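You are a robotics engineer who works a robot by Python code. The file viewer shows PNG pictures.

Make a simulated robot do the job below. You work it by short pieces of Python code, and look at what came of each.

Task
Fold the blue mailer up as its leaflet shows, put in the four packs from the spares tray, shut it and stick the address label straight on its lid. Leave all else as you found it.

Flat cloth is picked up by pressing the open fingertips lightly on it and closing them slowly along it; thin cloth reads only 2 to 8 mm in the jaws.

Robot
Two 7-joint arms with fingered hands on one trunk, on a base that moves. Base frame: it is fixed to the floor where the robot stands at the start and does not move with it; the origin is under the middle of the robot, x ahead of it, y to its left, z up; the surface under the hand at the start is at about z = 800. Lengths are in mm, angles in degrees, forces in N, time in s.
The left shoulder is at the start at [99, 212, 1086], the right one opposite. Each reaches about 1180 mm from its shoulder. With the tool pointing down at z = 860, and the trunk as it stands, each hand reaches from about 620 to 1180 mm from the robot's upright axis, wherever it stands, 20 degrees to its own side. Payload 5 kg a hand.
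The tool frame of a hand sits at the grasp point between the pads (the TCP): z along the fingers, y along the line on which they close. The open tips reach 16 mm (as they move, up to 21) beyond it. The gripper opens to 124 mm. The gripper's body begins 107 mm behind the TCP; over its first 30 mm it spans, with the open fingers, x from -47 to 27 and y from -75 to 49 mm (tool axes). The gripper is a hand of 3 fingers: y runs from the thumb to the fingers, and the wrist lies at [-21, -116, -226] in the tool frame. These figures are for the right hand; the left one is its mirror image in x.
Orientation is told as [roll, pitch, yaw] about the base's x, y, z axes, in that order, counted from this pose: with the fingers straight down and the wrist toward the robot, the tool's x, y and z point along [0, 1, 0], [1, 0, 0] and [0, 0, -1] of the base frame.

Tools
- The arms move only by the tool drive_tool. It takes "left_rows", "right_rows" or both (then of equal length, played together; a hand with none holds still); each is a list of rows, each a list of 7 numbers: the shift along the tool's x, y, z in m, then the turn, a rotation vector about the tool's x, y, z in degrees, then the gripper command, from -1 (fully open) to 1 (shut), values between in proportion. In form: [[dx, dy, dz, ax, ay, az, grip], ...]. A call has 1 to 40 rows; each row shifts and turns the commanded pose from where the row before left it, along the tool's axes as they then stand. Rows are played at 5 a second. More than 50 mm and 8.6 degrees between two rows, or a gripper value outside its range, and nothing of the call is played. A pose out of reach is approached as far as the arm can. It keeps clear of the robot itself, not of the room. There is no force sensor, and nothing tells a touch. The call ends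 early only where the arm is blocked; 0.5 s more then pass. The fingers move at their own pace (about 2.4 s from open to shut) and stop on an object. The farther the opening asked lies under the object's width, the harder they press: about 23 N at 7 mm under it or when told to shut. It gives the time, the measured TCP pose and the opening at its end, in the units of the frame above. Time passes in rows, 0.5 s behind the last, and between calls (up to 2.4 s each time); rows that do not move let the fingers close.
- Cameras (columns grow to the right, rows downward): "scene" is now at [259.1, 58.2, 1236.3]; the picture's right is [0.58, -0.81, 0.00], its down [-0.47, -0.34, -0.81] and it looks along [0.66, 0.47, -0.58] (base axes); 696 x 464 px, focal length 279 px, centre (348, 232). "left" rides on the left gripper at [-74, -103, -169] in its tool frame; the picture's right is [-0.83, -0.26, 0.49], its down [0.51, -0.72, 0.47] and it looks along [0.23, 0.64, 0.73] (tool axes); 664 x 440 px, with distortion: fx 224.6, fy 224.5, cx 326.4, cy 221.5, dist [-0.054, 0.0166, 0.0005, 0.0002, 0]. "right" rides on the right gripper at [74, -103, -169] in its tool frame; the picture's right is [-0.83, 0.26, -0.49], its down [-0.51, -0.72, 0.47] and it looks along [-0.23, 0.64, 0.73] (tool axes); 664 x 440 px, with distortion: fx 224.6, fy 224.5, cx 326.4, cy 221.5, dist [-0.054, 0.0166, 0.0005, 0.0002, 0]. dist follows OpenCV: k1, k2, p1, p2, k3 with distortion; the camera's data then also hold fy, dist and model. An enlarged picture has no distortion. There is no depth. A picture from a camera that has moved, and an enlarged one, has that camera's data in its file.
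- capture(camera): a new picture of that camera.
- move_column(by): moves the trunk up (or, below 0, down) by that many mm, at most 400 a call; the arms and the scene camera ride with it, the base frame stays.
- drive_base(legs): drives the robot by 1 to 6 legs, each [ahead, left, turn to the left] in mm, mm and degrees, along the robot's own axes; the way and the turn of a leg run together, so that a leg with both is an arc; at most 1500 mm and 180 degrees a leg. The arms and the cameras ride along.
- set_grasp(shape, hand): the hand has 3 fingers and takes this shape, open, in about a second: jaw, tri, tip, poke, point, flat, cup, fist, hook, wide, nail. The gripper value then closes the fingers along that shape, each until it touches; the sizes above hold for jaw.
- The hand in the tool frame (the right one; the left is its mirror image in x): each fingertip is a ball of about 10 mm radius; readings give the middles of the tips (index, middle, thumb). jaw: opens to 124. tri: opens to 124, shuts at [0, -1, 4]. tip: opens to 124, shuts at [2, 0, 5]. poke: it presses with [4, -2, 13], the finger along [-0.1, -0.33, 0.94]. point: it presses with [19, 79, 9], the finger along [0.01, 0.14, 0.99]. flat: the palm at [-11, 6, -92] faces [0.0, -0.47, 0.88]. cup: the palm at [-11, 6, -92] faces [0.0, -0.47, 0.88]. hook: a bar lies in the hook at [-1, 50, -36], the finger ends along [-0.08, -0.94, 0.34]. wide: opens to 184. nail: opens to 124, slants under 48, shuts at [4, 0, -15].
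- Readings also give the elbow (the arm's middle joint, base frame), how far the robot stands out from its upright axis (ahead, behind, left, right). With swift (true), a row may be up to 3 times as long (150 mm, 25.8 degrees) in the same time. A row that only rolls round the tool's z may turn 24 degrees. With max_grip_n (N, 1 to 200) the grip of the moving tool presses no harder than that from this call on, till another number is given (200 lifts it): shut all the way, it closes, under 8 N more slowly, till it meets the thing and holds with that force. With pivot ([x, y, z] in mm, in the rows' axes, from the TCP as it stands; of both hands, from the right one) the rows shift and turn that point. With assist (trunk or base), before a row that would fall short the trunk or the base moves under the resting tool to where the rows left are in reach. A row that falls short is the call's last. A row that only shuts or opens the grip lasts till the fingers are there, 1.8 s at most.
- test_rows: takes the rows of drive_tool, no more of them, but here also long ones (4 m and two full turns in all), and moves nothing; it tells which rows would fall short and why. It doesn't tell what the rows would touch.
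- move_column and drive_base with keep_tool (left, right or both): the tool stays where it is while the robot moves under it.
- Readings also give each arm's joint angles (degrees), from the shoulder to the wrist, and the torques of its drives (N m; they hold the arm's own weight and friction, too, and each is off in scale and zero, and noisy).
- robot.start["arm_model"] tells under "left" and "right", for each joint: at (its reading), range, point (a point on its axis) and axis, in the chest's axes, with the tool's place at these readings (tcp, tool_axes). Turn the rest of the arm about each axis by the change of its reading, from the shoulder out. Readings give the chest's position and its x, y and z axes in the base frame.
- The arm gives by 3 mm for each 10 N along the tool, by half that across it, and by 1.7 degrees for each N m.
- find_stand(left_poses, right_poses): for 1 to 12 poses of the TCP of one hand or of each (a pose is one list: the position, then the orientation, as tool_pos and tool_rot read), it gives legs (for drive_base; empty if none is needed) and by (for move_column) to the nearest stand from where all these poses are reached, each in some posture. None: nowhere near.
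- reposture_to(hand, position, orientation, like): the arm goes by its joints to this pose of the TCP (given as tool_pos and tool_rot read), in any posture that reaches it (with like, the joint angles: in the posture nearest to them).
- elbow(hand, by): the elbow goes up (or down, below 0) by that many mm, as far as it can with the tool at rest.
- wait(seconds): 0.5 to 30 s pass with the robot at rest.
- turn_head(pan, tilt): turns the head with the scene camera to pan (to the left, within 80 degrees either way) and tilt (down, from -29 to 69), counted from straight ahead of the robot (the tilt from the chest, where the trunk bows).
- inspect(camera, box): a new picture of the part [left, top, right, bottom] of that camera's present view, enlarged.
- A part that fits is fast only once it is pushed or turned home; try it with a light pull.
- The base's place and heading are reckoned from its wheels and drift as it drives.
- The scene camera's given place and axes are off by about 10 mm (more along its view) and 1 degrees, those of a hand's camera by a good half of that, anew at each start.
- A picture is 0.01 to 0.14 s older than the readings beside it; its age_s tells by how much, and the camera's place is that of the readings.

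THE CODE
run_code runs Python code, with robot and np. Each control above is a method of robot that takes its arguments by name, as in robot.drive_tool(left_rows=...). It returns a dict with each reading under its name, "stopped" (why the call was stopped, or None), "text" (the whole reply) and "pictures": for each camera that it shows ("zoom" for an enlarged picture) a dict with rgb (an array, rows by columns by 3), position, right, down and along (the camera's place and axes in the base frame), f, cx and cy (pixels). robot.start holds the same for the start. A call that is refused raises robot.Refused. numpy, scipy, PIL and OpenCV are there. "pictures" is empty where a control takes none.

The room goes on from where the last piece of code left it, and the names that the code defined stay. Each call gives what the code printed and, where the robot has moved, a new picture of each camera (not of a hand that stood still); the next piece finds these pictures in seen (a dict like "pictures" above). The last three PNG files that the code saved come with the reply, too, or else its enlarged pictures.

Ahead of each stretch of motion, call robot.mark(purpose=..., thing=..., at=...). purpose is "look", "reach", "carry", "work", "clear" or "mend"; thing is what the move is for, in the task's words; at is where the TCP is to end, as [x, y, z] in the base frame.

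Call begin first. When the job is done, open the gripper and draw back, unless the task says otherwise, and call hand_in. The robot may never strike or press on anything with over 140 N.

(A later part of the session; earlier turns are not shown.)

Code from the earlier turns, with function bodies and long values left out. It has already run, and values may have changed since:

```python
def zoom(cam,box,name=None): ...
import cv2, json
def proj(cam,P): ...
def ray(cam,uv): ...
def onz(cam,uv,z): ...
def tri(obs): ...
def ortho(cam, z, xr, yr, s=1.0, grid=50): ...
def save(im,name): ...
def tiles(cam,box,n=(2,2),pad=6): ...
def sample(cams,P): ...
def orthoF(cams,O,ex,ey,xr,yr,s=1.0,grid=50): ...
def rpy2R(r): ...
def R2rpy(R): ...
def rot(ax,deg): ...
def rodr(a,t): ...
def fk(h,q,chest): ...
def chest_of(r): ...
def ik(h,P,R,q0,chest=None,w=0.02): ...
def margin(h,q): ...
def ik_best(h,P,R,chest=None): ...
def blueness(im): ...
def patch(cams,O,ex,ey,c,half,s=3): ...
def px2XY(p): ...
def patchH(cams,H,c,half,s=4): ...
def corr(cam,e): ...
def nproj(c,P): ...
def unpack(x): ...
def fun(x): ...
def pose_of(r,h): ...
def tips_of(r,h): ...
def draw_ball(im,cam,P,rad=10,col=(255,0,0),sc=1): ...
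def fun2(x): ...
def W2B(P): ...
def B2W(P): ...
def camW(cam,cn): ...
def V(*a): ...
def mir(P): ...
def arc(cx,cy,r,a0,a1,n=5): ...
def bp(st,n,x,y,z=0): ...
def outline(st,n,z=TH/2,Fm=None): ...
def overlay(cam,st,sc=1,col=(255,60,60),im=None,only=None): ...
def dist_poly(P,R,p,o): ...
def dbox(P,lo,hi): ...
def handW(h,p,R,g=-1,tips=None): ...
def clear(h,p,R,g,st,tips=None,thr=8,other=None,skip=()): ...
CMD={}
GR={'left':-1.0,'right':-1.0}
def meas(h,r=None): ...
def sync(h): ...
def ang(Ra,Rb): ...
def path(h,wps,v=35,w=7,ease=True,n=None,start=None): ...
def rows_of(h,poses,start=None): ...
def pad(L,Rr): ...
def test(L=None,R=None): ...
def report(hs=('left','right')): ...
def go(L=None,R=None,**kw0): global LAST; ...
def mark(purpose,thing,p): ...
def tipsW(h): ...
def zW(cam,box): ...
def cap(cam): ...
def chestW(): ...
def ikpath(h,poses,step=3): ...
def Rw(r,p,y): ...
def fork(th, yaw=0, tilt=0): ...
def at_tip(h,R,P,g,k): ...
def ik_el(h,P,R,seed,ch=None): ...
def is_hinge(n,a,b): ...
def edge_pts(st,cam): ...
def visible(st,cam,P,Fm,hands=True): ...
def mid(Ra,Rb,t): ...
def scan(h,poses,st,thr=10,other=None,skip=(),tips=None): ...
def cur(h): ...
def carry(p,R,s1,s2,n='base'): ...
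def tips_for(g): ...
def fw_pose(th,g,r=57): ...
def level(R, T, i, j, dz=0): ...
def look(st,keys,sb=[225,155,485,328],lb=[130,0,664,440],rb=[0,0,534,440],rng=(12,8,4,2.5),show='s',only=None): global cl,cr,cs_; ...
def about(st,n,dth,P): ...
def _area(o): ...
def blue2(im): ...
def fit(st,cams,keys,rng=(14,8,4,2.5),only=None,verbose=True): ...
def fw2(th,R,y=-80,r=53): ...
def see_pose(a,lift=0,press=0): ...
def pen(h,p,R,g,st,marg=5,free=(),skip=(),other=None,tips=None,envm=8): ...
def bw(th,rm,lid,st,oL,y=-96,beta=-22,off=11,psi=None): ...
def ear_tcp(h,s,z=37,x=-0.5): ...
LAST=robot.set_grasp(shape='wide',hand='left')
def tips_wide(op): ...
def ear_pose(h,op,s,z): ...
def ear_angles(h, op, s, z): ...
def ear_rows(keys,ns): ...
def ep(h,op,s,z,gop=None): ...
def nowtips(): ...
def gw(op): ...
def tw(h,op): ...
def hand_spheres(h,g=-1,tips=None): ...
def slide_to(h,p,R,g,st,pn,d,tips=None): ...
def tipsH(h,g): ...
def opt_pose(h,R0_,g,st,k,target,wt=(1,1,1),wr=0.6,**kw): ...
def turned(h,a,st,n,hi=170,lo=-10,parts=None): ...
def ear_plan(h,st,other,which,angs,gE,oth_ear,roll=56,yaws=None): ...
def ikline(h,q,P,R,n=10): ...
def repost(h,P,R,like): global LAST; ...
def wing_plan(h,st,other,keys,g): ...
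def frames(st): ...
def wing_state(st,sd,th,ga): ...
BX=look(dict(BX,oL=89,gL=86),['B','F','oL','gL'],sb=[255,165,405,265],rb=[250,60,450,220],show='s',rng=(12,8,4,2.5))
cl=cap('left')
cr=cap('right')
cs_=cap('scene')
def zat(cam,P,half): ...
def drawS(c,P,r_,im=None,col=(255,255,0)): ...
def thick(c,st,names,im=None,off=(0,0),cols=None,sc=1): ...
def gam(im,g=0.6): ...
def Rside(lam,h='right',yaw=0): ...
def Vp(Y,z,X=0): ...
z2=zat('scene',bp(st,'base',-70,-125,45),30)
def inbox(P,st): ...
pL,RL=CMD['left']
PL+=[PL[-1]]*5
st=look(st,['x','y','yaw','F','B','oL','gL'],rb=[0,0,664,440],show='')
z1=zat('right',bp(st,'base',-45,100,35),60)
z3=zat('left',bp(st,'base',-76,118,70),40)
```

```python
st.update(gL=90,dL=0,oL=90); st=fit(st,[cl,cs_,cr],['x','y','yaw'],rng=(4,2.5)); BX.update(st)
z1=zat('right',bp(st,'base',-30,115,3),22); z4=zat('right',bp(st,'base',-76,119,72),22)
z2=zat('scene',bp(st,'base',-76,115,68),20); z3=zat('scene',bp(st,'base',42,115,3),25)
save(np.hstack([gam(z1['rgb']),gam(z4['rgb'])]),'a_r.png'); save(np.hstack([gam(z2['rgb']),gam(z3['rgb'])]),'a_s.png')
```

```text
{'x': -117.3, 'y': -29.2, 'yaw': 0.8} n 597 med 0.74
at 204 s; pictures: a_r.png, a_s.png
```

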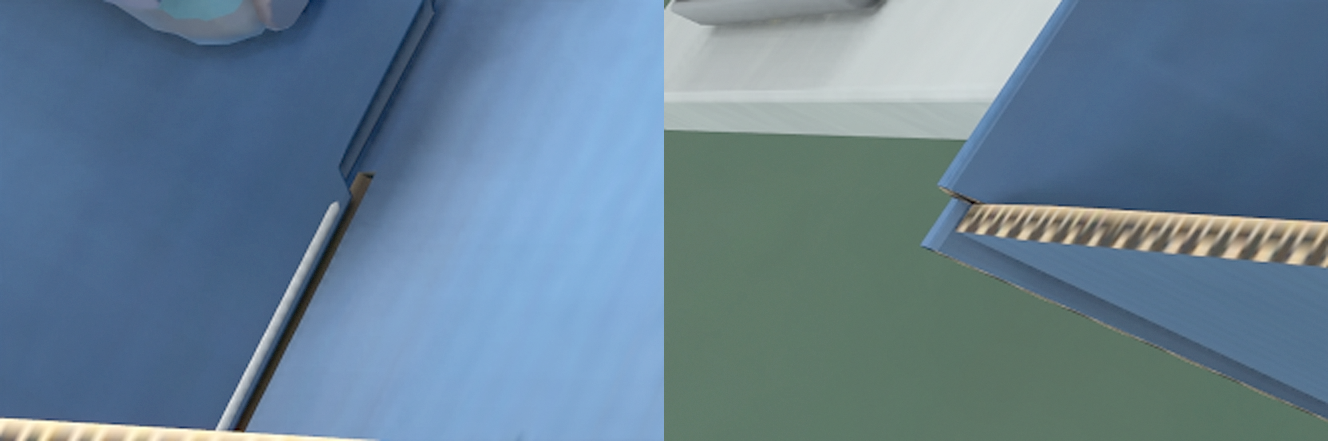

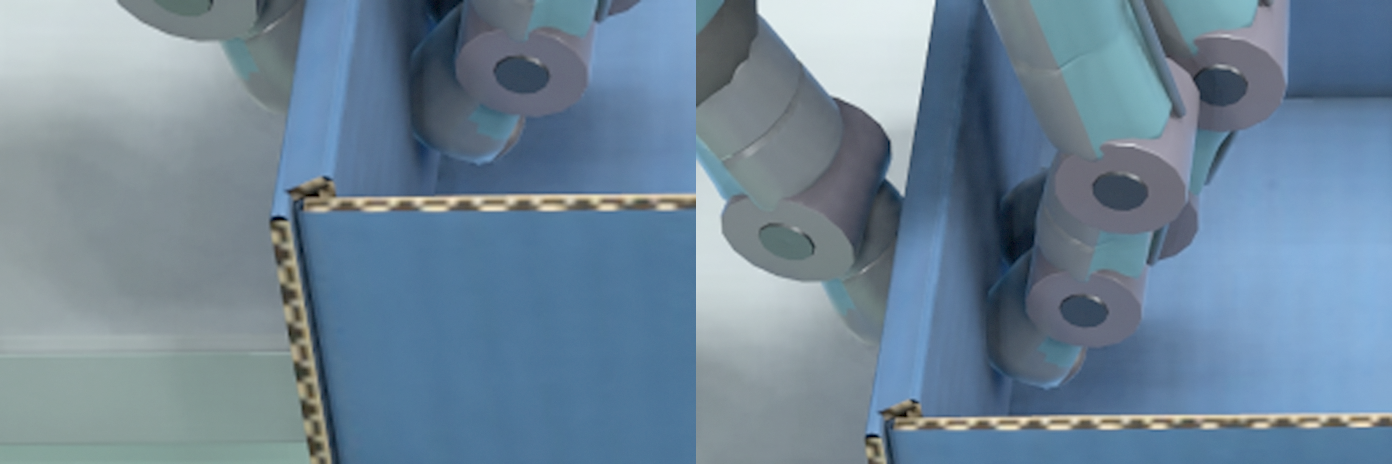

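```python
pL,RL=CMD['left']
PL=path('left',[(pL+V(0.5,4.5,-1),RL,1.0),(pL+V(0.5,5,-10),RL,1.0)],n=4,ease=False); PL+=[PL[-1]]
mark('work','left side wall of the blue mailer',PL[-1][0])
go(PL,None); report(['right'])
st=look(st,['x','y','yaw','F','B'],rb=[0,0,664,440],show='')
def seat():
    z1=zat('right',bp(st,'base',-30,115,3),22); z4=zat('right',bp(st,'base',-76,119,72),22)
    z2=zat('scene',bp(st,'base',-76,115,68),20); z3=zat('left',bp(st,'base',-76,118,70),30)
    save(np.hstack([gam(z1['rgb']),gam(z4['rgb'])]),'a_r.png'); save(np.hstack([gam(z2['rgb'])[:440],gam(z3['rgb'])]),'a_s.png')
seat()
print(inbox(tipsW('right'),st).round(1),inbox(tipsW('left'),st).round(1))
```

```text
t 205.0
left W [-124.8  108.3  835.5] err [1.9 1.1 6.2] aerr 0.5 open 16.5 tips [[-8.4, 26.7, 3.8], [15.0, 27.1, 3.2], [0.0, 2.9, 1.0]] 
   q [106.1, 47.0, -82.6, 93.5, -72.0, 61.2, 127.2] tq [40.48, 2.83, 15.12, 5.16, 0.74, 0.0, 0.22] elb [-437.  518. 1092.]
right W [-120.1 -125.1  842.3] err [-2.4 -0.7  1.9] aerr 0.6 open 170.4 tips [[9.0, 93.2, -13.3], [-14.8, 91.2, -9.1], [-1.7, -95.3, -13.2]] 
   q [44.9, 29.5, -12.3, 100.7, 89.5, -46.6, 26.8] tq [36.72, 9.95, 10.44, 19.08, 0.8, 1.85, -0.4] elb [-640. -463.  780.]
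{'x': -118.4, 'y': -26.3, 'yaw': 0.9, 'F': 91.3, 'B': 89.2} n 598 med 0.61
Traceback (most recent call last):
  File "code116", line 11, in <module>
    seat()
    ~~~~^^
  File "code116", line 10, in seat
    save(np.hstack([gam(z1['rgb']),gam(z4['rgb'])]),'a_r.png'); save(np.hstack([gam(z2['rgb'])[:440],gam(z3['rgb'])]),'a_s.png')
                                                                     ~~~~~~~~~^^^^^^^^^^^^^^^^^^^^^^^^^^^^^^^^^^^^^^^
ValueError: all the input array dimensions except for the concatenation axis must match exactly, but along dimension 0, the array at index 0 has size 440 and the array at index 1 has size 441
at 205 s; pictures: scene, left, a_r.png
```

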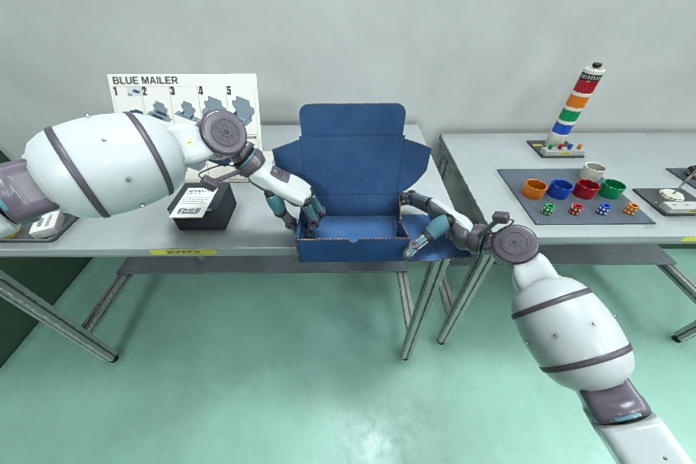

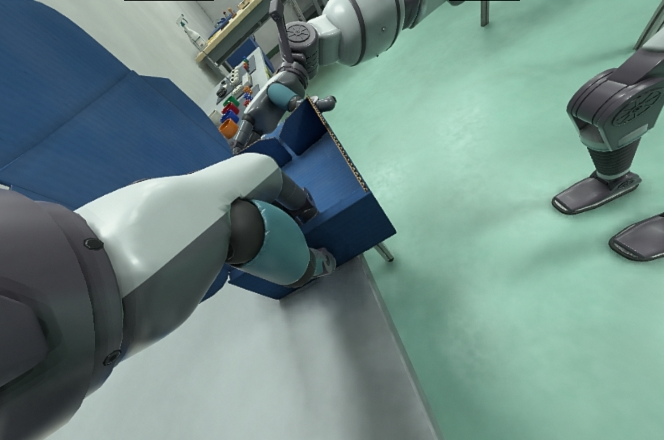

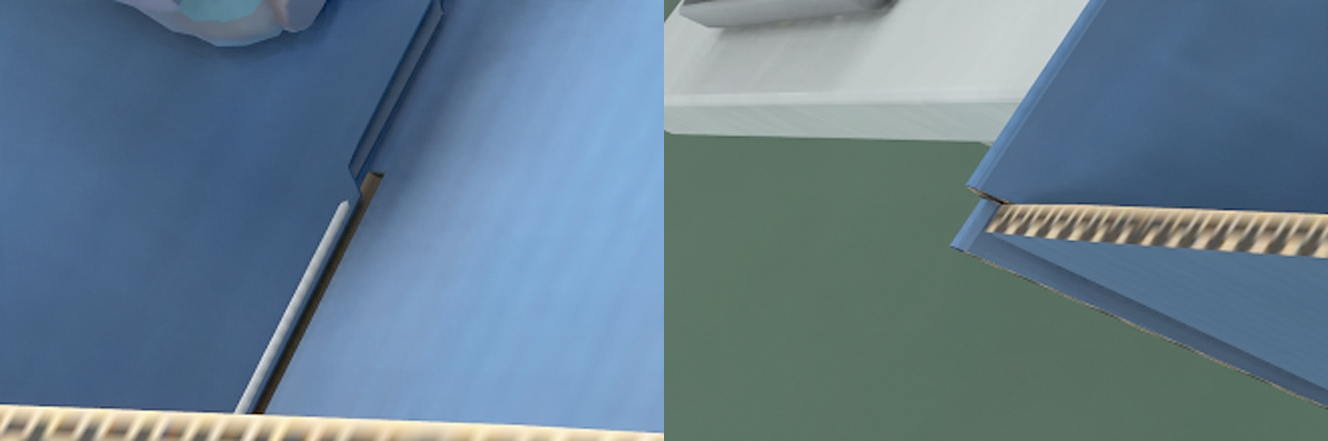

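```python
BX.update(st)
def hs(ims):
    h=min(i.shape[0] for i in ims); return np.hstack([i[:h] for i in ims])
z1=zat('right',bp(st,'base',-28,115,3),14)
def seg(im,c,A,B,col,off=(0,0)):
    uv=proj(c,np.array([A,B]))+off-0.5; cv2.line(im,tuple(np.int32(uv[0]*16)),tuple(np.int32(uv[1]*16)),col,1,cv2.LINE_AA,4)
a=gam(z1['rgb']); b=thick(z1,st,['iL','eFL','eBL'],im=a.copy())
for A,B in (((-25.5,114.3),(-57.5,114.3)),((-25.5,114.3),(-25.5,119)),((-25.5,119),(-57.5,119))): seg(b,z1,bp(st,'base',*A,1.45),bp(st,'base',*B,1.45),(255,255,255))
save(hs([a,b]),'a_r.png')
o=bp(st,'base',-25.5,114.3,1.45); u0=proj(z1,o[None])[0]
print('u0',u0,'per mm X,Y,z',[(proj(z1,(o+d)[None])[0]-u0).round(1) for d in np.eye(3)], inbox(z1['position'],st))
z2=zat('scene',bp(st,'base',-76,118,70),12); a=gam(z2['rgb']); b=thick(z2,st,['oL','sL','iL','eFL','F'],im=a.copy()); save(hs([a,b]),'a_s.png')
z3=zat('left',bp(st,'base',-76,118,70),16); a=gam(z3['rgb']); b=thick(z3,st,['oL','sL','iL','eFL','F'],im=a.copy()); save(hs([a,b]),'a_l.png')
```

```text
u0 [353.56 198.54] per mm X,Y,z [array([ 5. , -9.8]), array([-4.2,  0.2]), array([-8.2, -4.3])] [-100.83 -246.11  145.01]
at 205 s; pictures: a_r.png, a_s.png, a_l.png
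```

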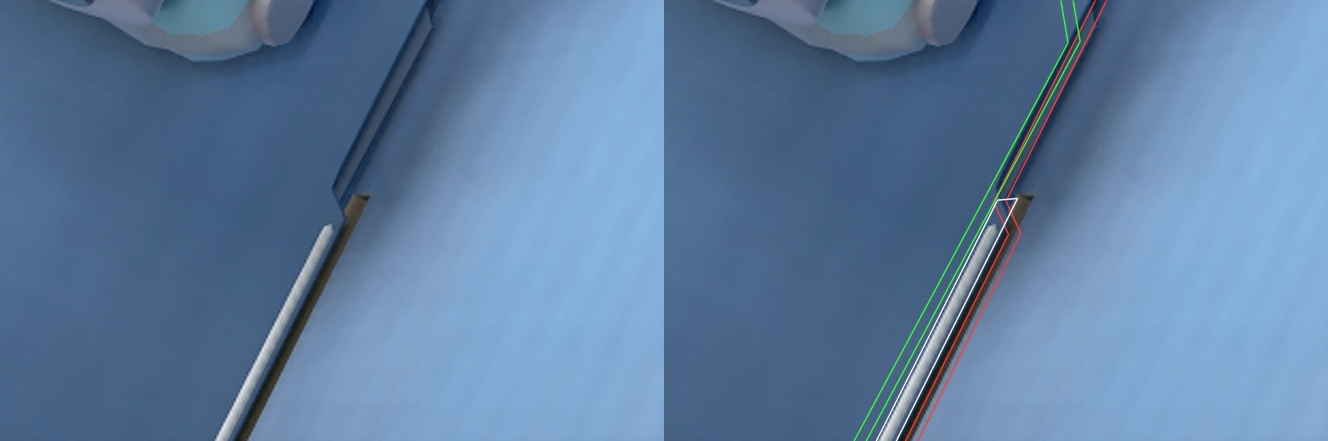

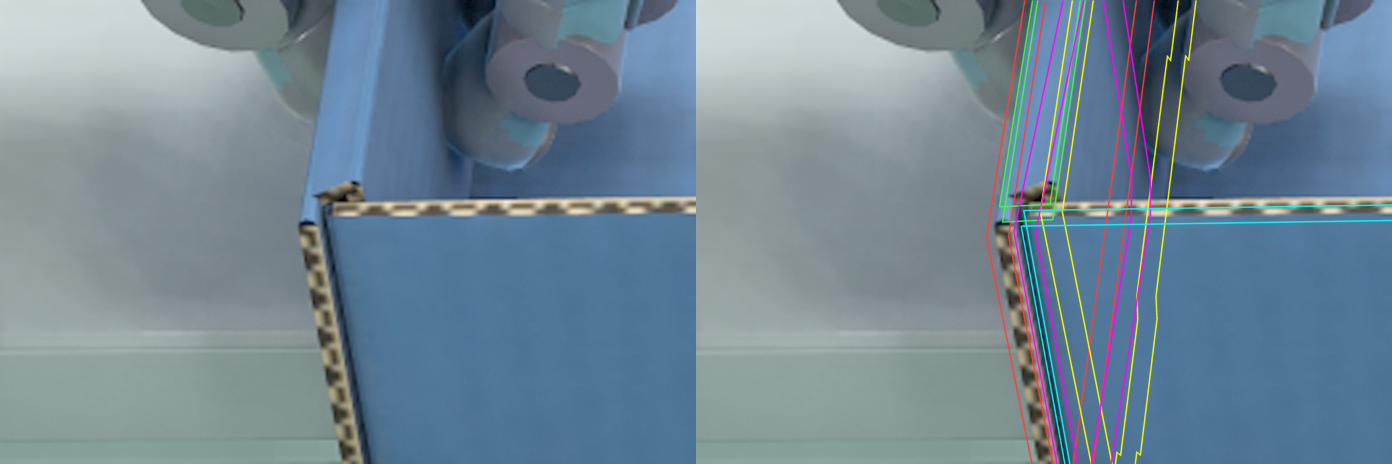

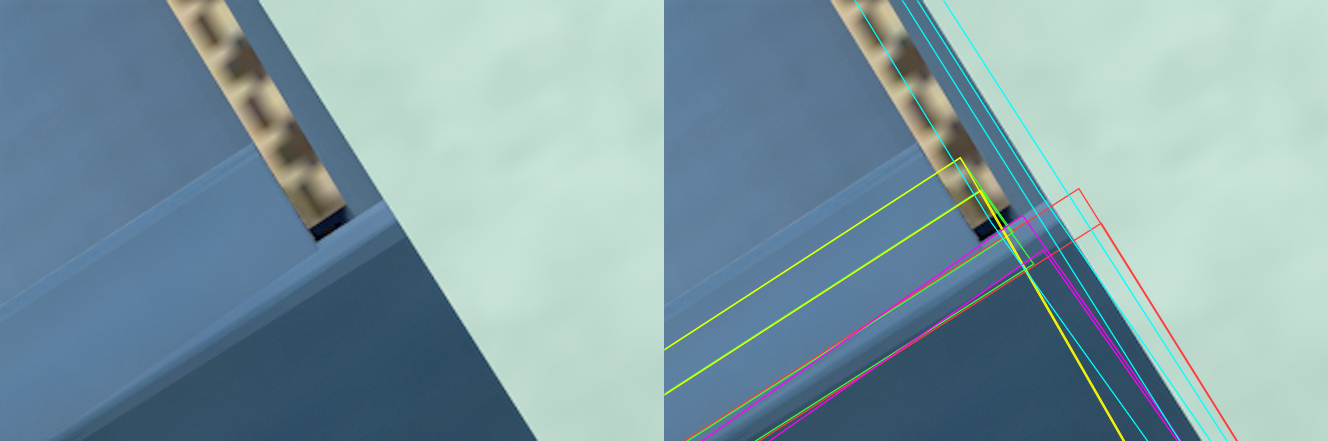

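```python
pL,RL=CMD['left']
PL=[(pL,RL,1.0)]*2+path('left',[(pL+V(0.5,1.0,-5),RL,1.0)],n=3,ease=False); PL+=[PL[-1]]
mark('work','left side wall of the blue mailer',PL[-1][0])
go(PL,[(CMD['right'][0],CMD['right'][1],GR['right'])],max_grip_n=10)
st=look(st,['x','y','yaw','F','B'],rb=[0,0,664,440],show='')
def seat():
    z1=zat('right',bp(st,'base',-28,115,3),14); z4=zat('right',bp(st,'base',-76,119,72),22)
    z2=zat('scene',bp(st,'base',-76,115,68),20); z3=zat('left',bp(st,'base',-76,118,70),30)
    save(hs([gam(z1['rgb']),gam(z4['rgb'])]),'a_r.png'); save(hs([gam(z2['rgb']),gam(z3['rgb'])]),'a_s.png')
seat()
print(inbox(tipsW('right'),st).round(1),inbox(tipsW('left'),st).round(1))
```

```text
t 206.3
left W [-126.   108.9  829.1] err [0.2 0.7 4.8] aerr 0.4 open 15.5 tips [[-8.4, 26.7, 3.8], [15.0, 27.1, 3.2], [-1.1, 1.5, 2.6]] 
   q [105.7, 46.9, -82.7, 93.3, -72.2, 60.9, 126.9] tq [43.84, 3.49, 16.81, 4.65, 0.58, 0.01, 0.34] elb [-439.  516. 1089.]
right W [-119.8 -125.3  842.3] err [-2.2 -0.9  1.9] aerr 0.5 open 170.2 tips [[9.0, 93.2, -13.3], [-14.5, 91.3, -8.1], [-1.7, -95.3, -13.2]] 
   q [44.8, 29.5, -12.3, 100.8, 89.4, -46.6, 26.9] tq [38.12, 11.55, 10.12, 17.48, 0.75, 1.66, -0.3] elb [-640. -463.  780.]
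{'x': -118.7, 'y': -26.2, 'yaw': 0.9, 'F': 91.5, 'B': 89.2} n 584 med 0.78
[[  90.8 -106.5   50.6]
 [  89.  -107.1   26.6]
 [ -97.4 -115.8   39.9]] [[-14.1 108.6  21.6]
 [  9.3 107.7  22.5]
 [ -6.3 133.7  22.8]]
at 206 s; pictures: scene, left, a_r.png, a_s.png
```

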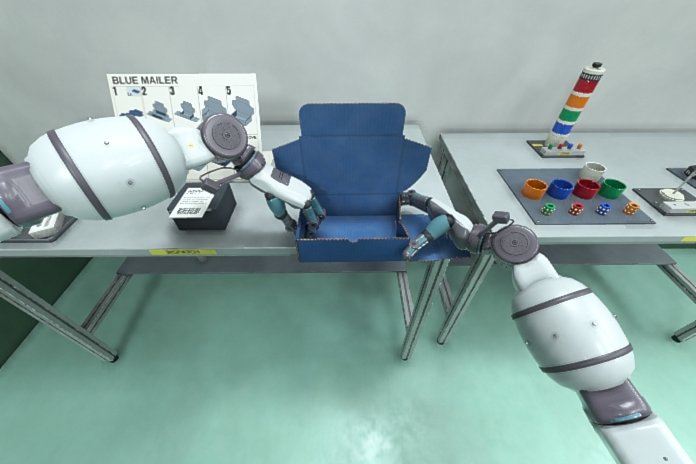

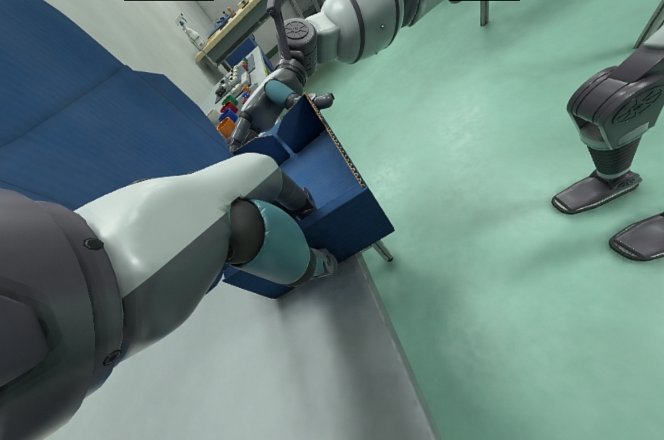

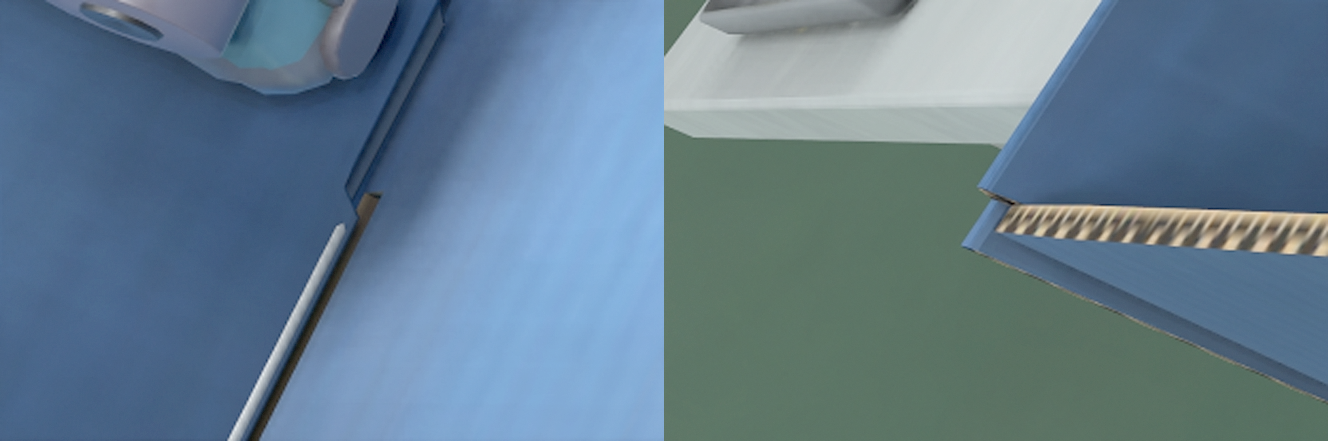

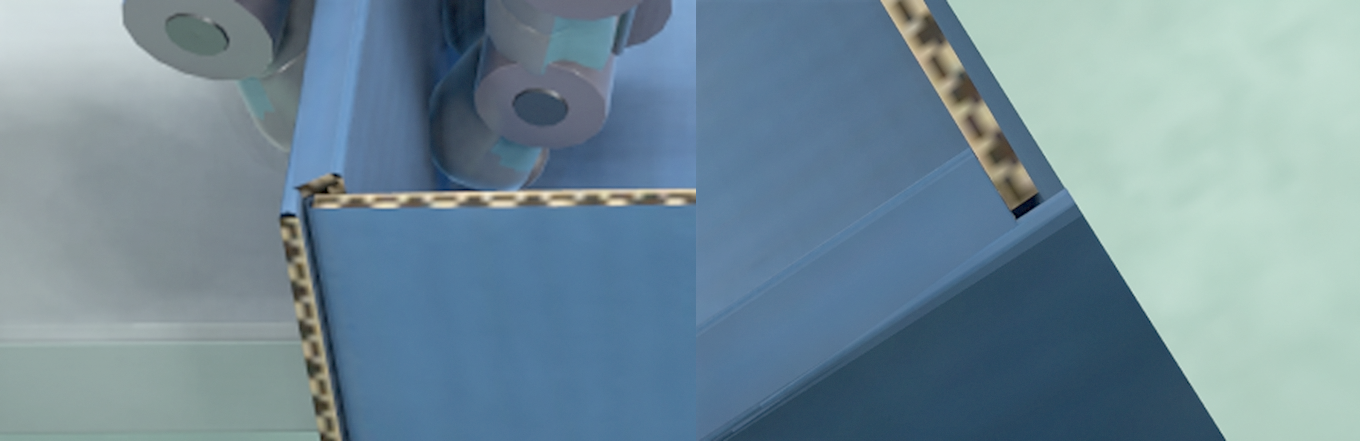

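```python
BX.update(st)
pR,RR=CMD['right']; pL,RL=CMD['left']
PR=path('right',[(pR+V(-3.5,-2.5,1),RR,GR['right'])],n=2,ease=False); PR+=[PR[-1]]*3
PL=[(pL,RL,1.0)]*2+path('left',[(pL+V(0,0,-3),RL,1.0)],n=2,ease=False)
mark('work','left side wall of the blue mailer',PL[-1][0])
go(PL,PR)
st=look(st,['x','y','yaw','F','B'],rb=[0,0,664,440],show='')
seat()
print(inbox(tipsW('right'),st).round(1),inbox(tipsW('left'),st).round(1))
```

```text
t 207.5
left W [-124.6  108.6  825.5] err [1.5 0.4 4.2] aerr 0.4 open 16.1 tips [[-8.4, 26.7, 3.8], [15.0, 27.1, 3.2], [-0.7, 2.5, 2.1]] 
   q [105.5, 46.7, -82.8, 93.0, -72.2, 60.8, 126.6] tq [45.04, 4.01, 17.24, 3.6, 0.38, -0.09, 0.29] elb [-438.  516. 1090.]
right W [-122.9 -126.   843.6] err [-1.8  0.9  2.2] aerr 0.3 open 170.0 tips [[8.5, 94.0, -12.9], [-16.2, 90.7, -8.1], [-0.7, -95.1, -12.2]] 
   q [44.3, 29.8, -12.1, 101.5, 89.2, -46.3, 27.3] tq [39.62, 12.87, 11.49, 18.23, 0.91, 1.68, -0.44] elb [-647. -465.  777.]
{'x': -120.5, 'y': -26.6, 'yaw': 0.0, 'F': 91.3, 'B': 89.3} n 573 med 0.72
[[  91.9 -105.6   51.4]
 [  88.7 -106.9   26.2]
 [ -96.9 -115.9   41.9]] [[-12.6 108.5  18. ]
 [ 10.8 108.   18.9]
 [ -4.8 132.7  19.7]]
at 208 s; pictures: scene, left, a_r.png, a_s.png
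```

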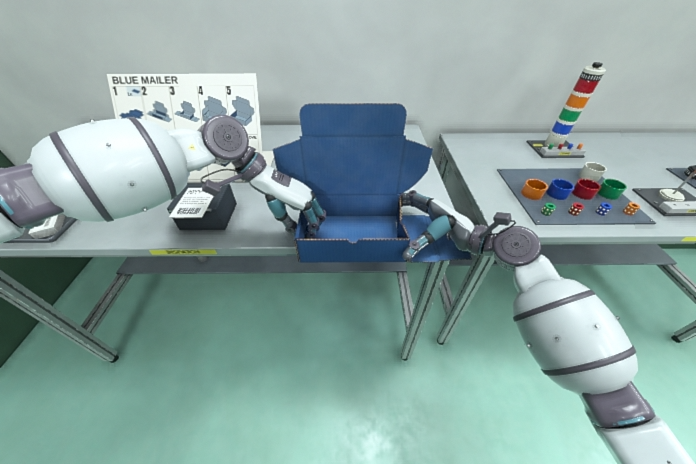

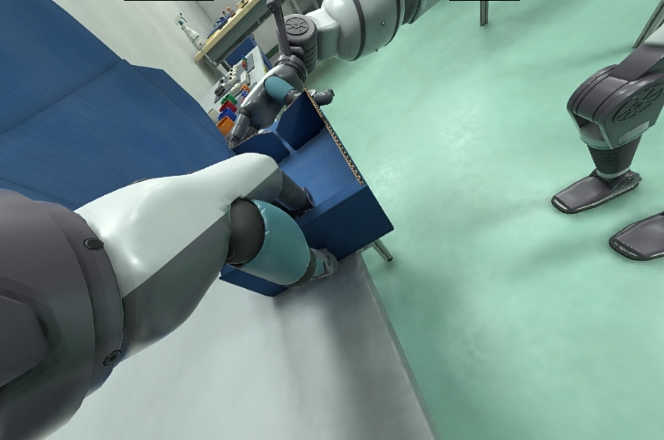

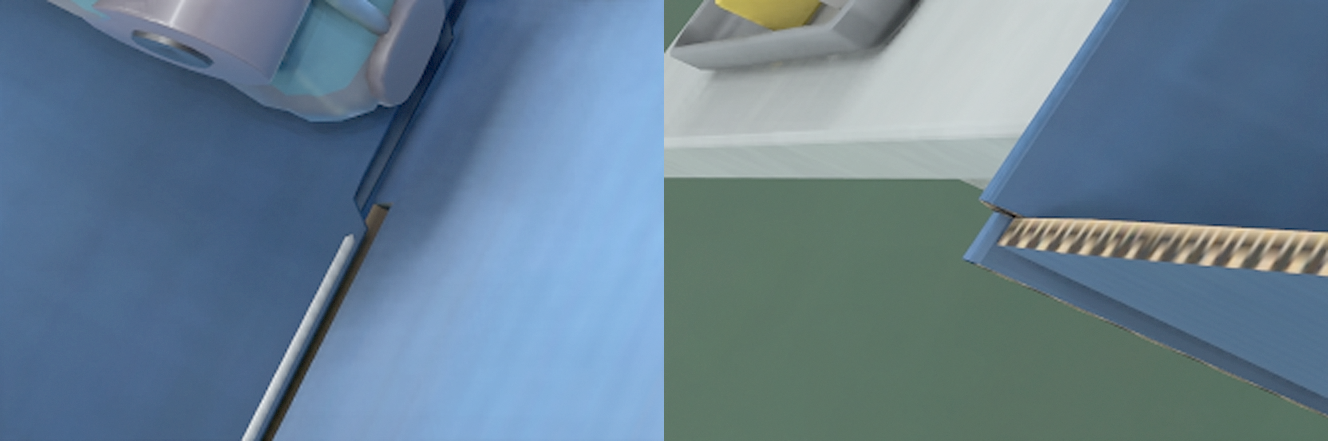

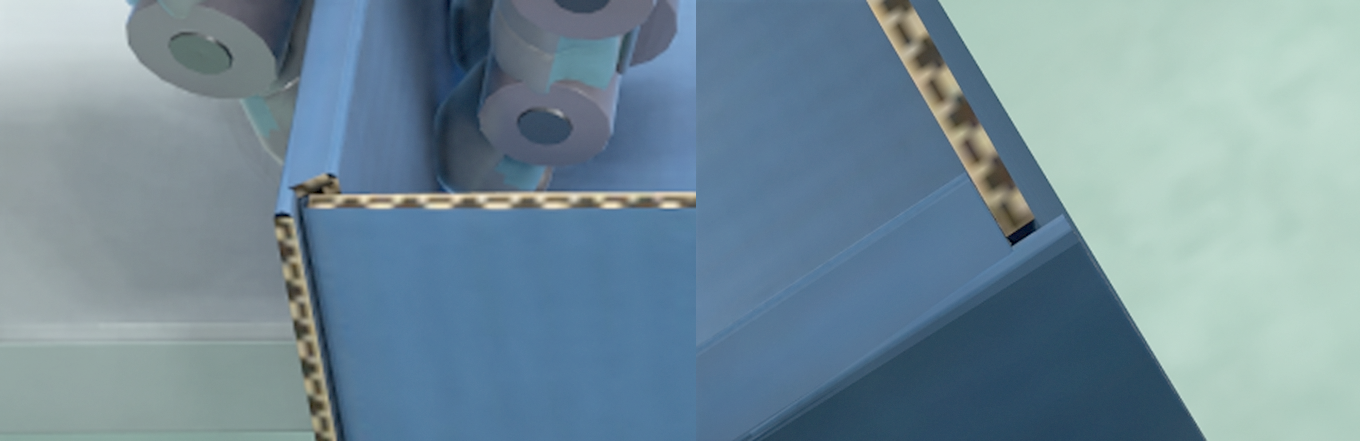

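```python
BX.update(st)
pL,RL=CMD['left']
mark('work','left side wall of the blue mailer',pL)
go([(pL,RL,gw(39))]*4,None)
st=look(st,['x','y','yaw','F','B'],rb=[0,0,664,440],show='')
seat()
print(inbox(tipsW('right'),st).round(1),inbox(tipsW('left'),st).round(1))
```

```text
t 213.7
left W [-125.7  108.5  822. ] err [0.4 0.3 0.7] aerr 0.2 open 41.9 tips [[-8.7, 33.6, 5.2], [16.2, 33.1, 5.5], [-0.4, -29.6, 4.2]] 
   q [105.4, 46.6, -83.0, 92.9, -72.4, 60.8, 126.7] tq [50.61, 5.32, 20.94, 3.48, 0.73, -0.19, 0.36] elb [-436.  516. 1088.]
{'x': -120.2, 'y': -20.7, 'yaw': -1.4, 'F': 90.8, 'B': 89.6} n 563 med 0.75
[[  88.2 -104.6   50.7]
 [  87.6 -106.7   26.9]
 [ -87.9 -118.9   39.9]] [[-16.9  95.3  13. ]
 [  8.   96.2  12.9]
 [ -9.5 158.6  14.1]]
at 214 s; pictures: scene, right, left, a_r.png, a_s.png
```

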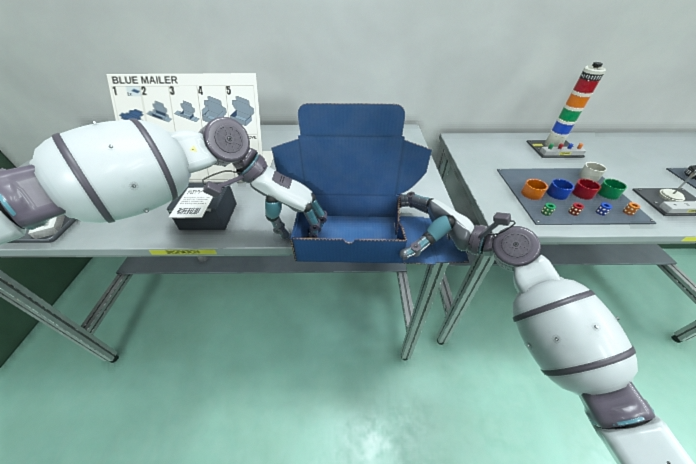

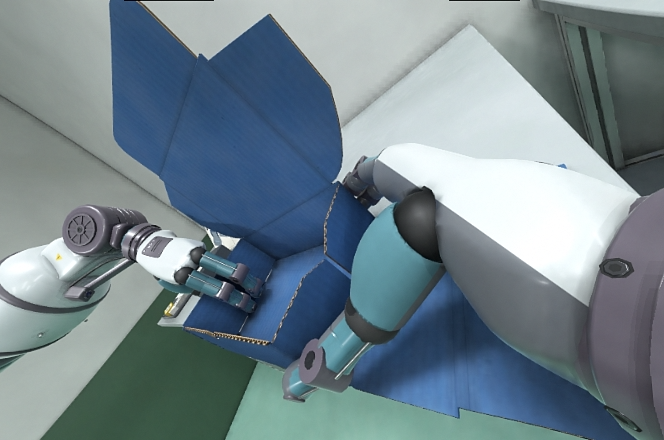

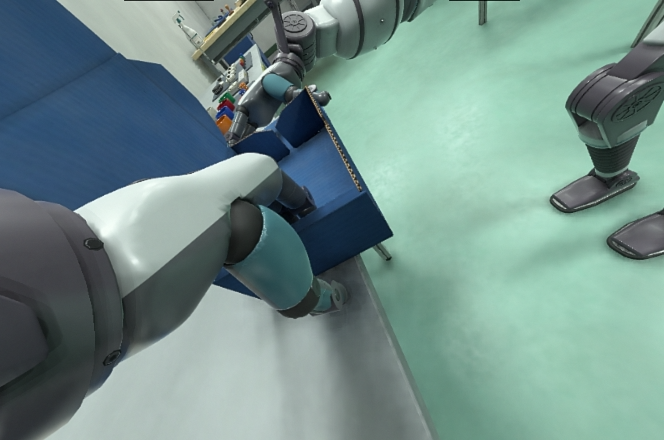

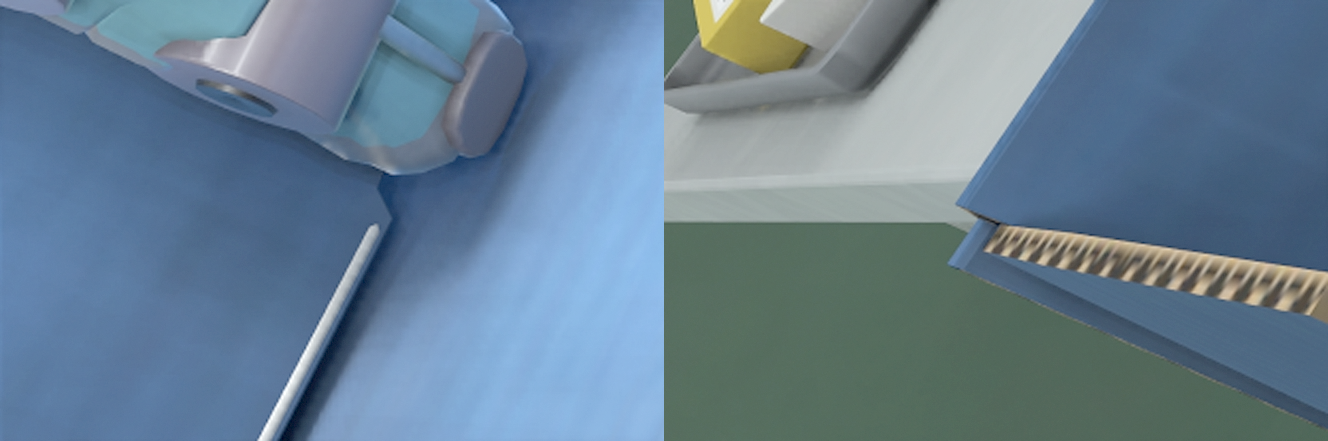

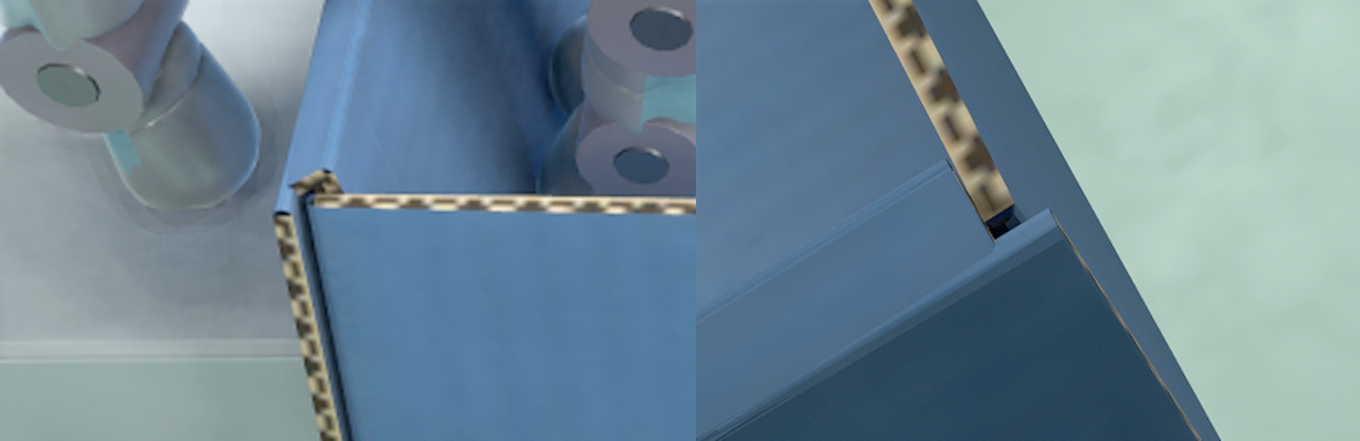

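```python
BX.update(st)
pL,RL=CMD['left']
RL2=rot('z',-1.0)@RL
pL2=pL+V(18,2.5,7)
PL=path('left',[(pL2,RL2,gw(39))],n=3,ease=False); PL=[(p,R,gw(39) if i<1 else 1.0) for i,(p,R,g) in enumerate(PL)]+[(pL2,RL2,1.0)]*5
PL+=path('left',[(pL2+V(0,3,0),RL2,1.0)],n=2,ease=False,start=PL[-1])+[(pL2+V(0,3,0),RL2,1.0)]*2
mark('work','left side wall of the blue mailer',PL[-1][0])
go(PL,None,max_grip_n=200); report(['right'])
st=look(st,['x','y','yaw','F','B'],rb=[0,0,664,440],show='')
seat()
print(inbox(tipsW('right'),st).round(1),inbox(tipsW('left'),st).round(1))
```

```text
t 216.6
left W [-107.1  115.7  827.7] err [ 1.1  2.  -0.6] aerr 0.5 open 19.9 tips [[-7.9, 23.7, 2.8], [16.6, 26.3, 3.6], [0.0, -1.3, 0.0]] 
   q [105.8, 45.5, -82.2, 89.5, -71.0, 62.8, 124.0] tq [51.59, 2.52, 20.52, 5.95, 1.84, -0.28, 0.45] elb [-431.  508. 1089.]
right W [-122.  -129.4  843.3] err [-0.9 -2.5  1.9] aerr 0.4 open 150.4 tips [[8.8, 82.6, -4.6], [-16.2, 80.5, -1.7], [-0.9, -81.2, -3.6]] 
   q [44.4, 29.9, -12.0, 101.3, 89.6, -46.8, 26.9] tq [39.68, 10.53, 9.86, 17.27, 0.74, 1.66, -0.29] elb [-645. -465.  779.]
{'x': -119.7, 'y': -16.5, 'yaw': -6.2, 'F': 90.3, 'B': 89.6} n 511 med 0.9
[[  91.9 -101.7   49.2]
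 [  90.3 -105.1   24.3]
 [ -69.6 -129.1   39.6]] [[ -7.4 108.5  21.1]
 [ 17.3 108.2  20.5]
 [ -1.8 134.1  24. ]]
at 217 s; pictures: scene, right, left, a_r.png, a_s.png
```

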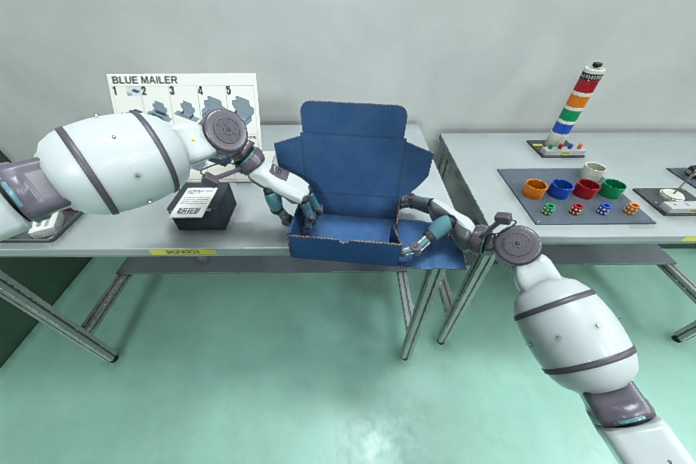

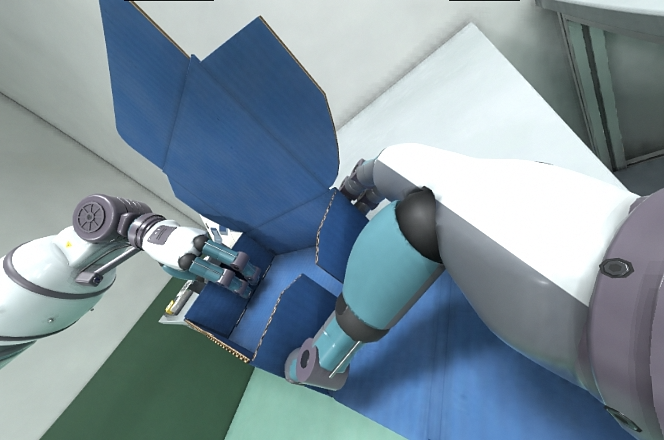

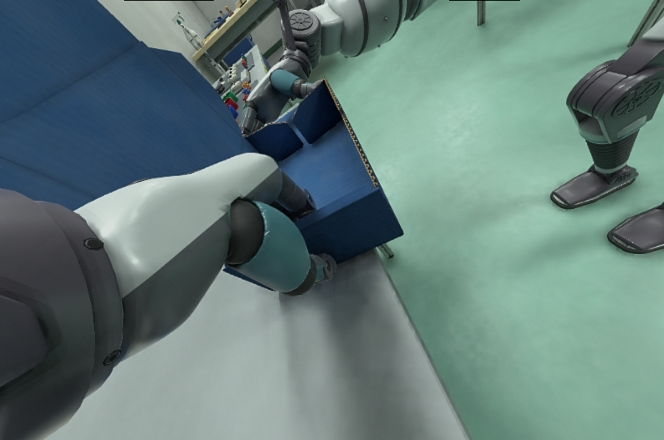

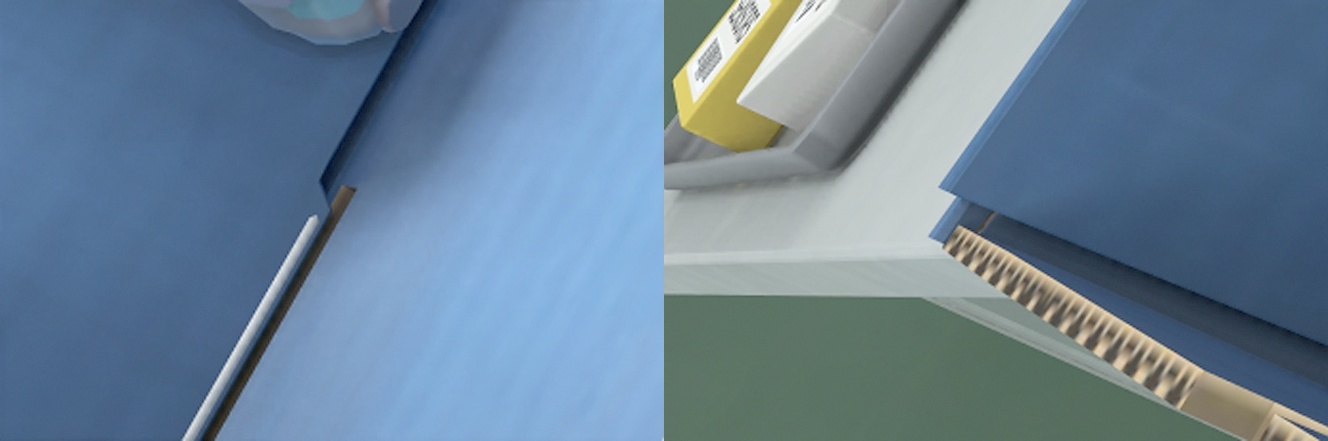

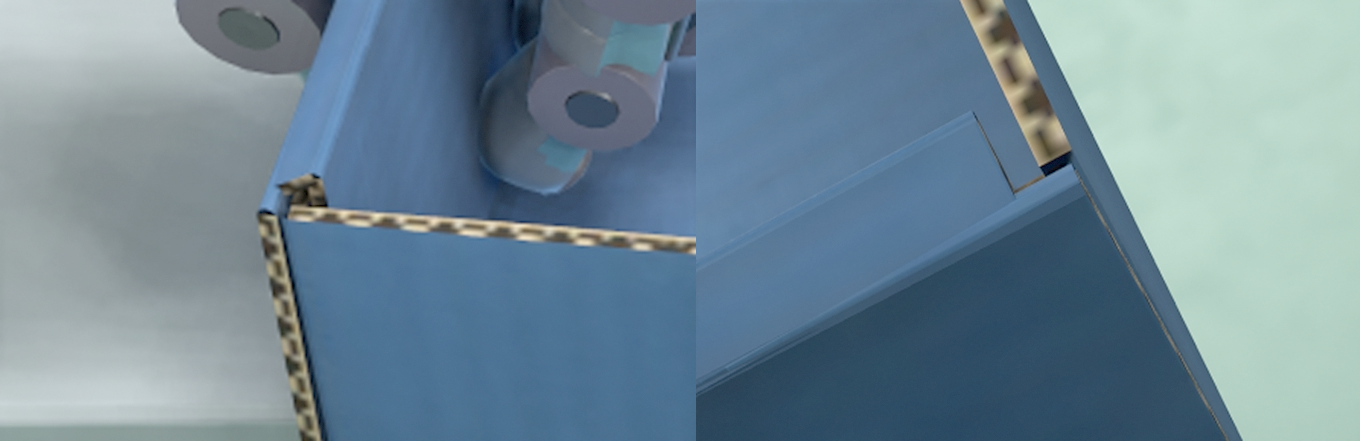

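```python
st=fit(st,[cl,cs_,cr],['x','y','yaw','F','B','eFR','eBR','lid'],rng=(8,4,2.5)); st['dL']=-22; BX.update(st); print(st)
TL=np.array(LAST['left_fingertips']); oLh=handW('left',*meas('left'),1,TL)
gP=gw(14)
def pressPose(h,st,X,yaw,lean,side,z,Y=118.5):
    sg=1 if h=='right' else -1
    R=rot('z',st['yaw'])@rot('y',-lean)@rot('x',sg*side)@Rw(0,0,sg*yaw)
    return bp(st,'base',X,sg*Y,z)-R@tipsH(h,gP)[0],R,gP
for yaw,lean,side in ((90,35,0),(90,40,10),(70,35,10),(70,40,20),(50,40,20),(60,45,0)):
    a=pressPose('right',st,-62,yaw,lean,side,77.5+9)
    q,e=ik('right',a[0],a[1],np.array([74,32,-40,101,69,-72,-51.]),chestW())
    print(yaw,lean,side,a[0].round(),(a[1][:,2]).round(2),clear('right',*a,st,thr=22,other=oLh,skip=('eFL','oL','iL')),inbox(a[0]+tipsH('right',gP)@a[1].T,st).round().tolist(),q.round(),round(e,1))
```

```text
{'x': -120.1, 'y': -16.7, 'yaw': -6.2, 'F': 90.6, 'B': 87.9, 'eFR': 104.9, 'eBR': 89.3, 'lid': 3.0} n 559 med 0.79
{'x': -120.1, 'y': -16.7, 'yaw': -6.2, 'F': 90.6, 'B': 87.9, 'lid': 3.0, 'eFL': 91, 'eFR': 104.9, 'eBL': 91, 'eBR': 89.3, 'oL': 90, 'roll': 0, 'gL': 90, 'dL': -22}
90 35 0 [-166.   90.  899.] [ 0.57 -0.06 -0.82] ['idxtip-F:9.6', 'idxtip-sL:-0.1', 'mid-otherhand:12.9'] [[-62.0, 118.0, 86.0], [-41.0, 119.0, 100.0], [-55.0, 84.0, 92.0]] [ 75.  18. -48. 117.  36. -79. -29.] 0.0
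90 40 10 [-165.   90.  897.] [ 0.65  0.1  -0.75] ['idxtip-F:9.6', 'idxtip-sL:-0.1', 'mid-otherhand:17.2'] [[-62.0, 118.0, 86.0], [-42.0, 119.0, 102.0], [-52.0, 85.0, 89.0]] [ 69.  21. -44. 119.  39. -67. -38.] 0.0
70 35 10 [-170.   88.  893.] [ 0.58  0.11 -0.81] ['thb-F:4.7', 'idxtip-sL:-0.1', 'mid-otherhand:13.4'] [[-62.0, 118.0, 86.0], [-41.0, 110.0, 98.0], [-62.0, 84.0, 81.0]] [ 60.  15. -37. 122.  26. -68. -23.] 0.0
70 40 20 [-168.   88.  890.] [ 0.64  0.27 -0.72] ['thb-F:3.7', 'idxtip-sL:-0.1', 'mid-otherhand:15.3'] [[-62.0, 118.0, 86.0], [-42.0, 111.0, 99.0], [-57.0, 85.0, 76.0]] [ 54.  16. -33. 121.  35. -55. -35.] 0.0
50 40 20 [-173.   89.  886.] [ 0.64  0.27 -0.72] ['thb-F:-8.0', 'idxtip-sL:-0.1', 'mid-otherhand:11.9'] [[-62.0, 118.0, 86.0], [-43.0, 104.0, 94.0], [-67.0, 88.0, 69.0]] [ 43.   4. -25. 124.  20. -54. -27.] 0.0
60 45 0 [-175.   89.  893.] [ 0.7  -0.08 -0.71] ['thbtip-F:-0.7', 'idxtip-sL:-0.1', 'mid-otherhand:15.4'] [[-62.0, 118.0, 86.0], [-46.0, 106.0, 101.0], [-69.0, 85.0, 81.0]] [ 58.  14. -46. 125.  -1. -69. -10.] 0.0
at 217 s; pictures: none, as the robot has not moved
```

```python
pL,RL=CMD['left']; pR,RR=CMD['right']
st2=dict(st,x=st['x']+25,eFR=96,eBR=93,F=88.5)
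RL3=rot('z',-4)@RL
PL=[(pL,RL,1.0)]*4+path('left',[(pL+V(25,-0.5,0),RL3,1.0)],n=6)
aP=pressPose('right',st2,-62,90,35,0,77.5+9+16)
wp=[(pR+V(-3,-30,8),RR,gw(160)),(pR+V(-22,-45,55),mid(RR,aP[1],0.15),gw(120)),(V(-160,-110,935),mid(RR,aP[1],0.5),gw(60)),(aP[0]+V(-18,-65,22),mid(RR,aP[1],0.88),gP),aP]
PR=path('right',wp,v=30,w=7.5); print(len(PR))
oL2=handW('left',*PL[-1][:2],1,TL)
for i,a in enumerate(PR):
    c=clear('right',*a,st if i<5 else st2,thr=12,other=oL2)
    if c: print(i,c)
ikpath('right',PR,4); test(PL,PR)
```

```text
21
0 ['thbtip-F:10.7', 'idx-B:3.9', 'idx-eBR:3.9', 'thbtip-eFR:10.7']
1 ['idxtip-B:11.7', 'idxtip-eBR:11.7']
2 ['idxtip-B:7.8', 'idxtip-lid:10.7', 'idxtip-eBR:9.3', 'idx-flR:-11.5']
3 ['midtip-B:11.2', 'midtip-eBR:9.6', 'mid-flR:-4.3']
4 ['mid-flR:-6.7']
18 ['mid-otherhand:11.4']
19 ['midtip-otherhand:5.4']
20 ['midtip-otherhand:8.8']
0 [ 44.  31. -11. 101.  90. -47.  27.] e 0.0 m 43 elb [-648. -470.  781.]
4 [ 49.  38. -10. 106.  91. -55.  16.] e 0.0 m 38 elb [-628. -519.  823.]
8 [ 58.  40. -17. 111.  84. -61.   4.] e 0.0 m 33 elb [-579. -530.  857.]
12 [ 67.  37. -28. 116.  71. -66.  -6.] e 0.0 m 28 elb [-520. -509.  881.]
16 [ 77.  31. -42. 119.  55. -72. -16.] e 0.0 m 25 elb [-452. -455.  904.]
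20 [ 84.  22. -55. 114.  41. -74. -24.] e 0.0 m 30 elb [-404. -385.  917.]
every row is in reach
left fingertips at the last pose, as now bent (base frame): [[605.0, 229.0, 826.0], [629.0, 229.0, 826.0], [609.0, 254.0, 829.0]]
right fingertips at the last pose, as now bent (base frame): [[540.0, 298.0, 915.0], [561.0, 298.0, 927.0], [566.0, 137.0, 920.0]]
at 217 s; pictures: scene
```

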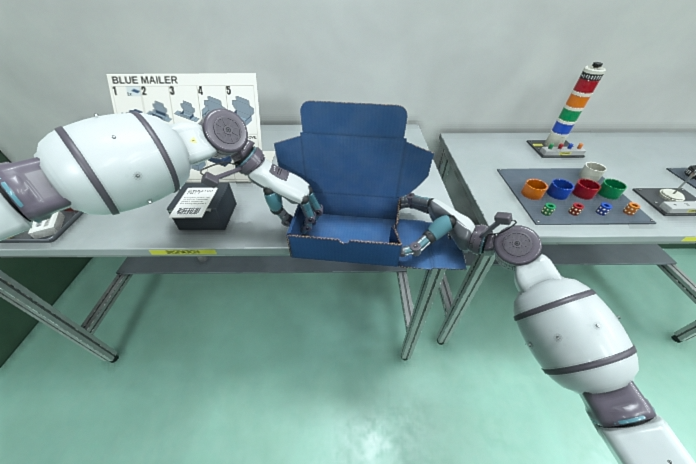

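```python
aP=pressPose('right',st2,-64,90,40,8,77.5+9+11)
wp=[(pR+V(-3,-30,0),RR,gw(155)),(pR+V(-34,-44,14),mid(RR,aP[1],0.05),gw(120)),(pR+V(-52,-25,72),mid(RR,aP[1],0.3),gw(85)),(V(-178,-50,935),mid(RR,aP[1],0.65),gw(45)),(aP[0]+V(-24,-45,12),mid(RR,aP[1],0.93),gP),aP]
PR=path('right',wp,v=30,w=7.5); print(len(PR))
bad=0
for i,a in enumerate(PR):
    c=clear('right',*a,st if i<5 else st2,thr=10,other=oL2)
    if c: print(i,c)
    if i>1 and clear('right',*a,st if i<5 else st2,thr=5,other=oL2): bad=1
if not bad:
    mark('reach','left side wall of the blue mailer',aP[0])
    go(PL,PR)
    st=look(st2,['x','y','yaw','F','B','lid'],rb=[0,0,664,440],show='s'); print(st)
    print(inbox(tipsW('right'),st).round(1),inbox(tipsW('left'),st).round(1))
```

```text
21
0 ['idx-B:3.6', 'idx-eBR:3.6']
1 ['idxtip-B:5.7', 'idxtip-eBR:5.7']
2 ['idxtip-eBR:5.2']
3 ['idxtip-eBR:7.3']
4 ['midtip-eBR:7.3']
t 221.4
left W [-83.9 113.5 827.7] err [-0.7  0.3 -0.6] aerr 0.4 open 17.7 tips [[-8.1, 22.8, 3.4], [14.8, 25.8, 2.9], [0.5, -1.5, 0.7]] 
   q [106.1, 41.9, -81.5, 83.1, -68.8, 67.2, 117.7] tq [53.42, 5.11, 20.36, 4.61, 1.15, -0.2, 0.26] elb [-410.  482. 1088.]
right W [-141.9   91.1  909.1] err [0.3 1.  0.5] aerr 0.3 open 15.3 tips [[7.6, 16.7, 5.6], [-15.0, 16.7, 4.2], [0.9, -16.9, 3.2]] 
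   q [77.2, 24.1, -51.2, 116.8, 39.9, -65.0, -31.2] tq [49.13, 1.52, 14.24, 12.01, -0.28, 2.01, -0.03] elb [-439. -405.  882.]
{'x': -107.7, 'y': -16.1, 'yaw': -11.1, 'F': 89.5, 'B': 88.5, 'lid': 2.1} n 298 med 0.76
{'x': -107.7, 'y': -16.1, 'yaw': -11.1, 'F': 89.5, 'B': 88.5, 'lid': 2.1, 'eFL': 91, 'eFR': 96, 'eBL': 91, 'eBR': 93, 'oL': 90, 'roll': 0, 'gL': 90, 'dL': -22}
[[-59.4 115.5  98. ]
 [-43.  116.7 113.5]
 [-50.1  82.6 100.6]] [[ -7.2 108.2  20.5]
 [ 15.8 107.6  21. ]
 [ -1.2 133.3  23.3]]
at 221 s; pictures: scene, right, left, v_s.png
```

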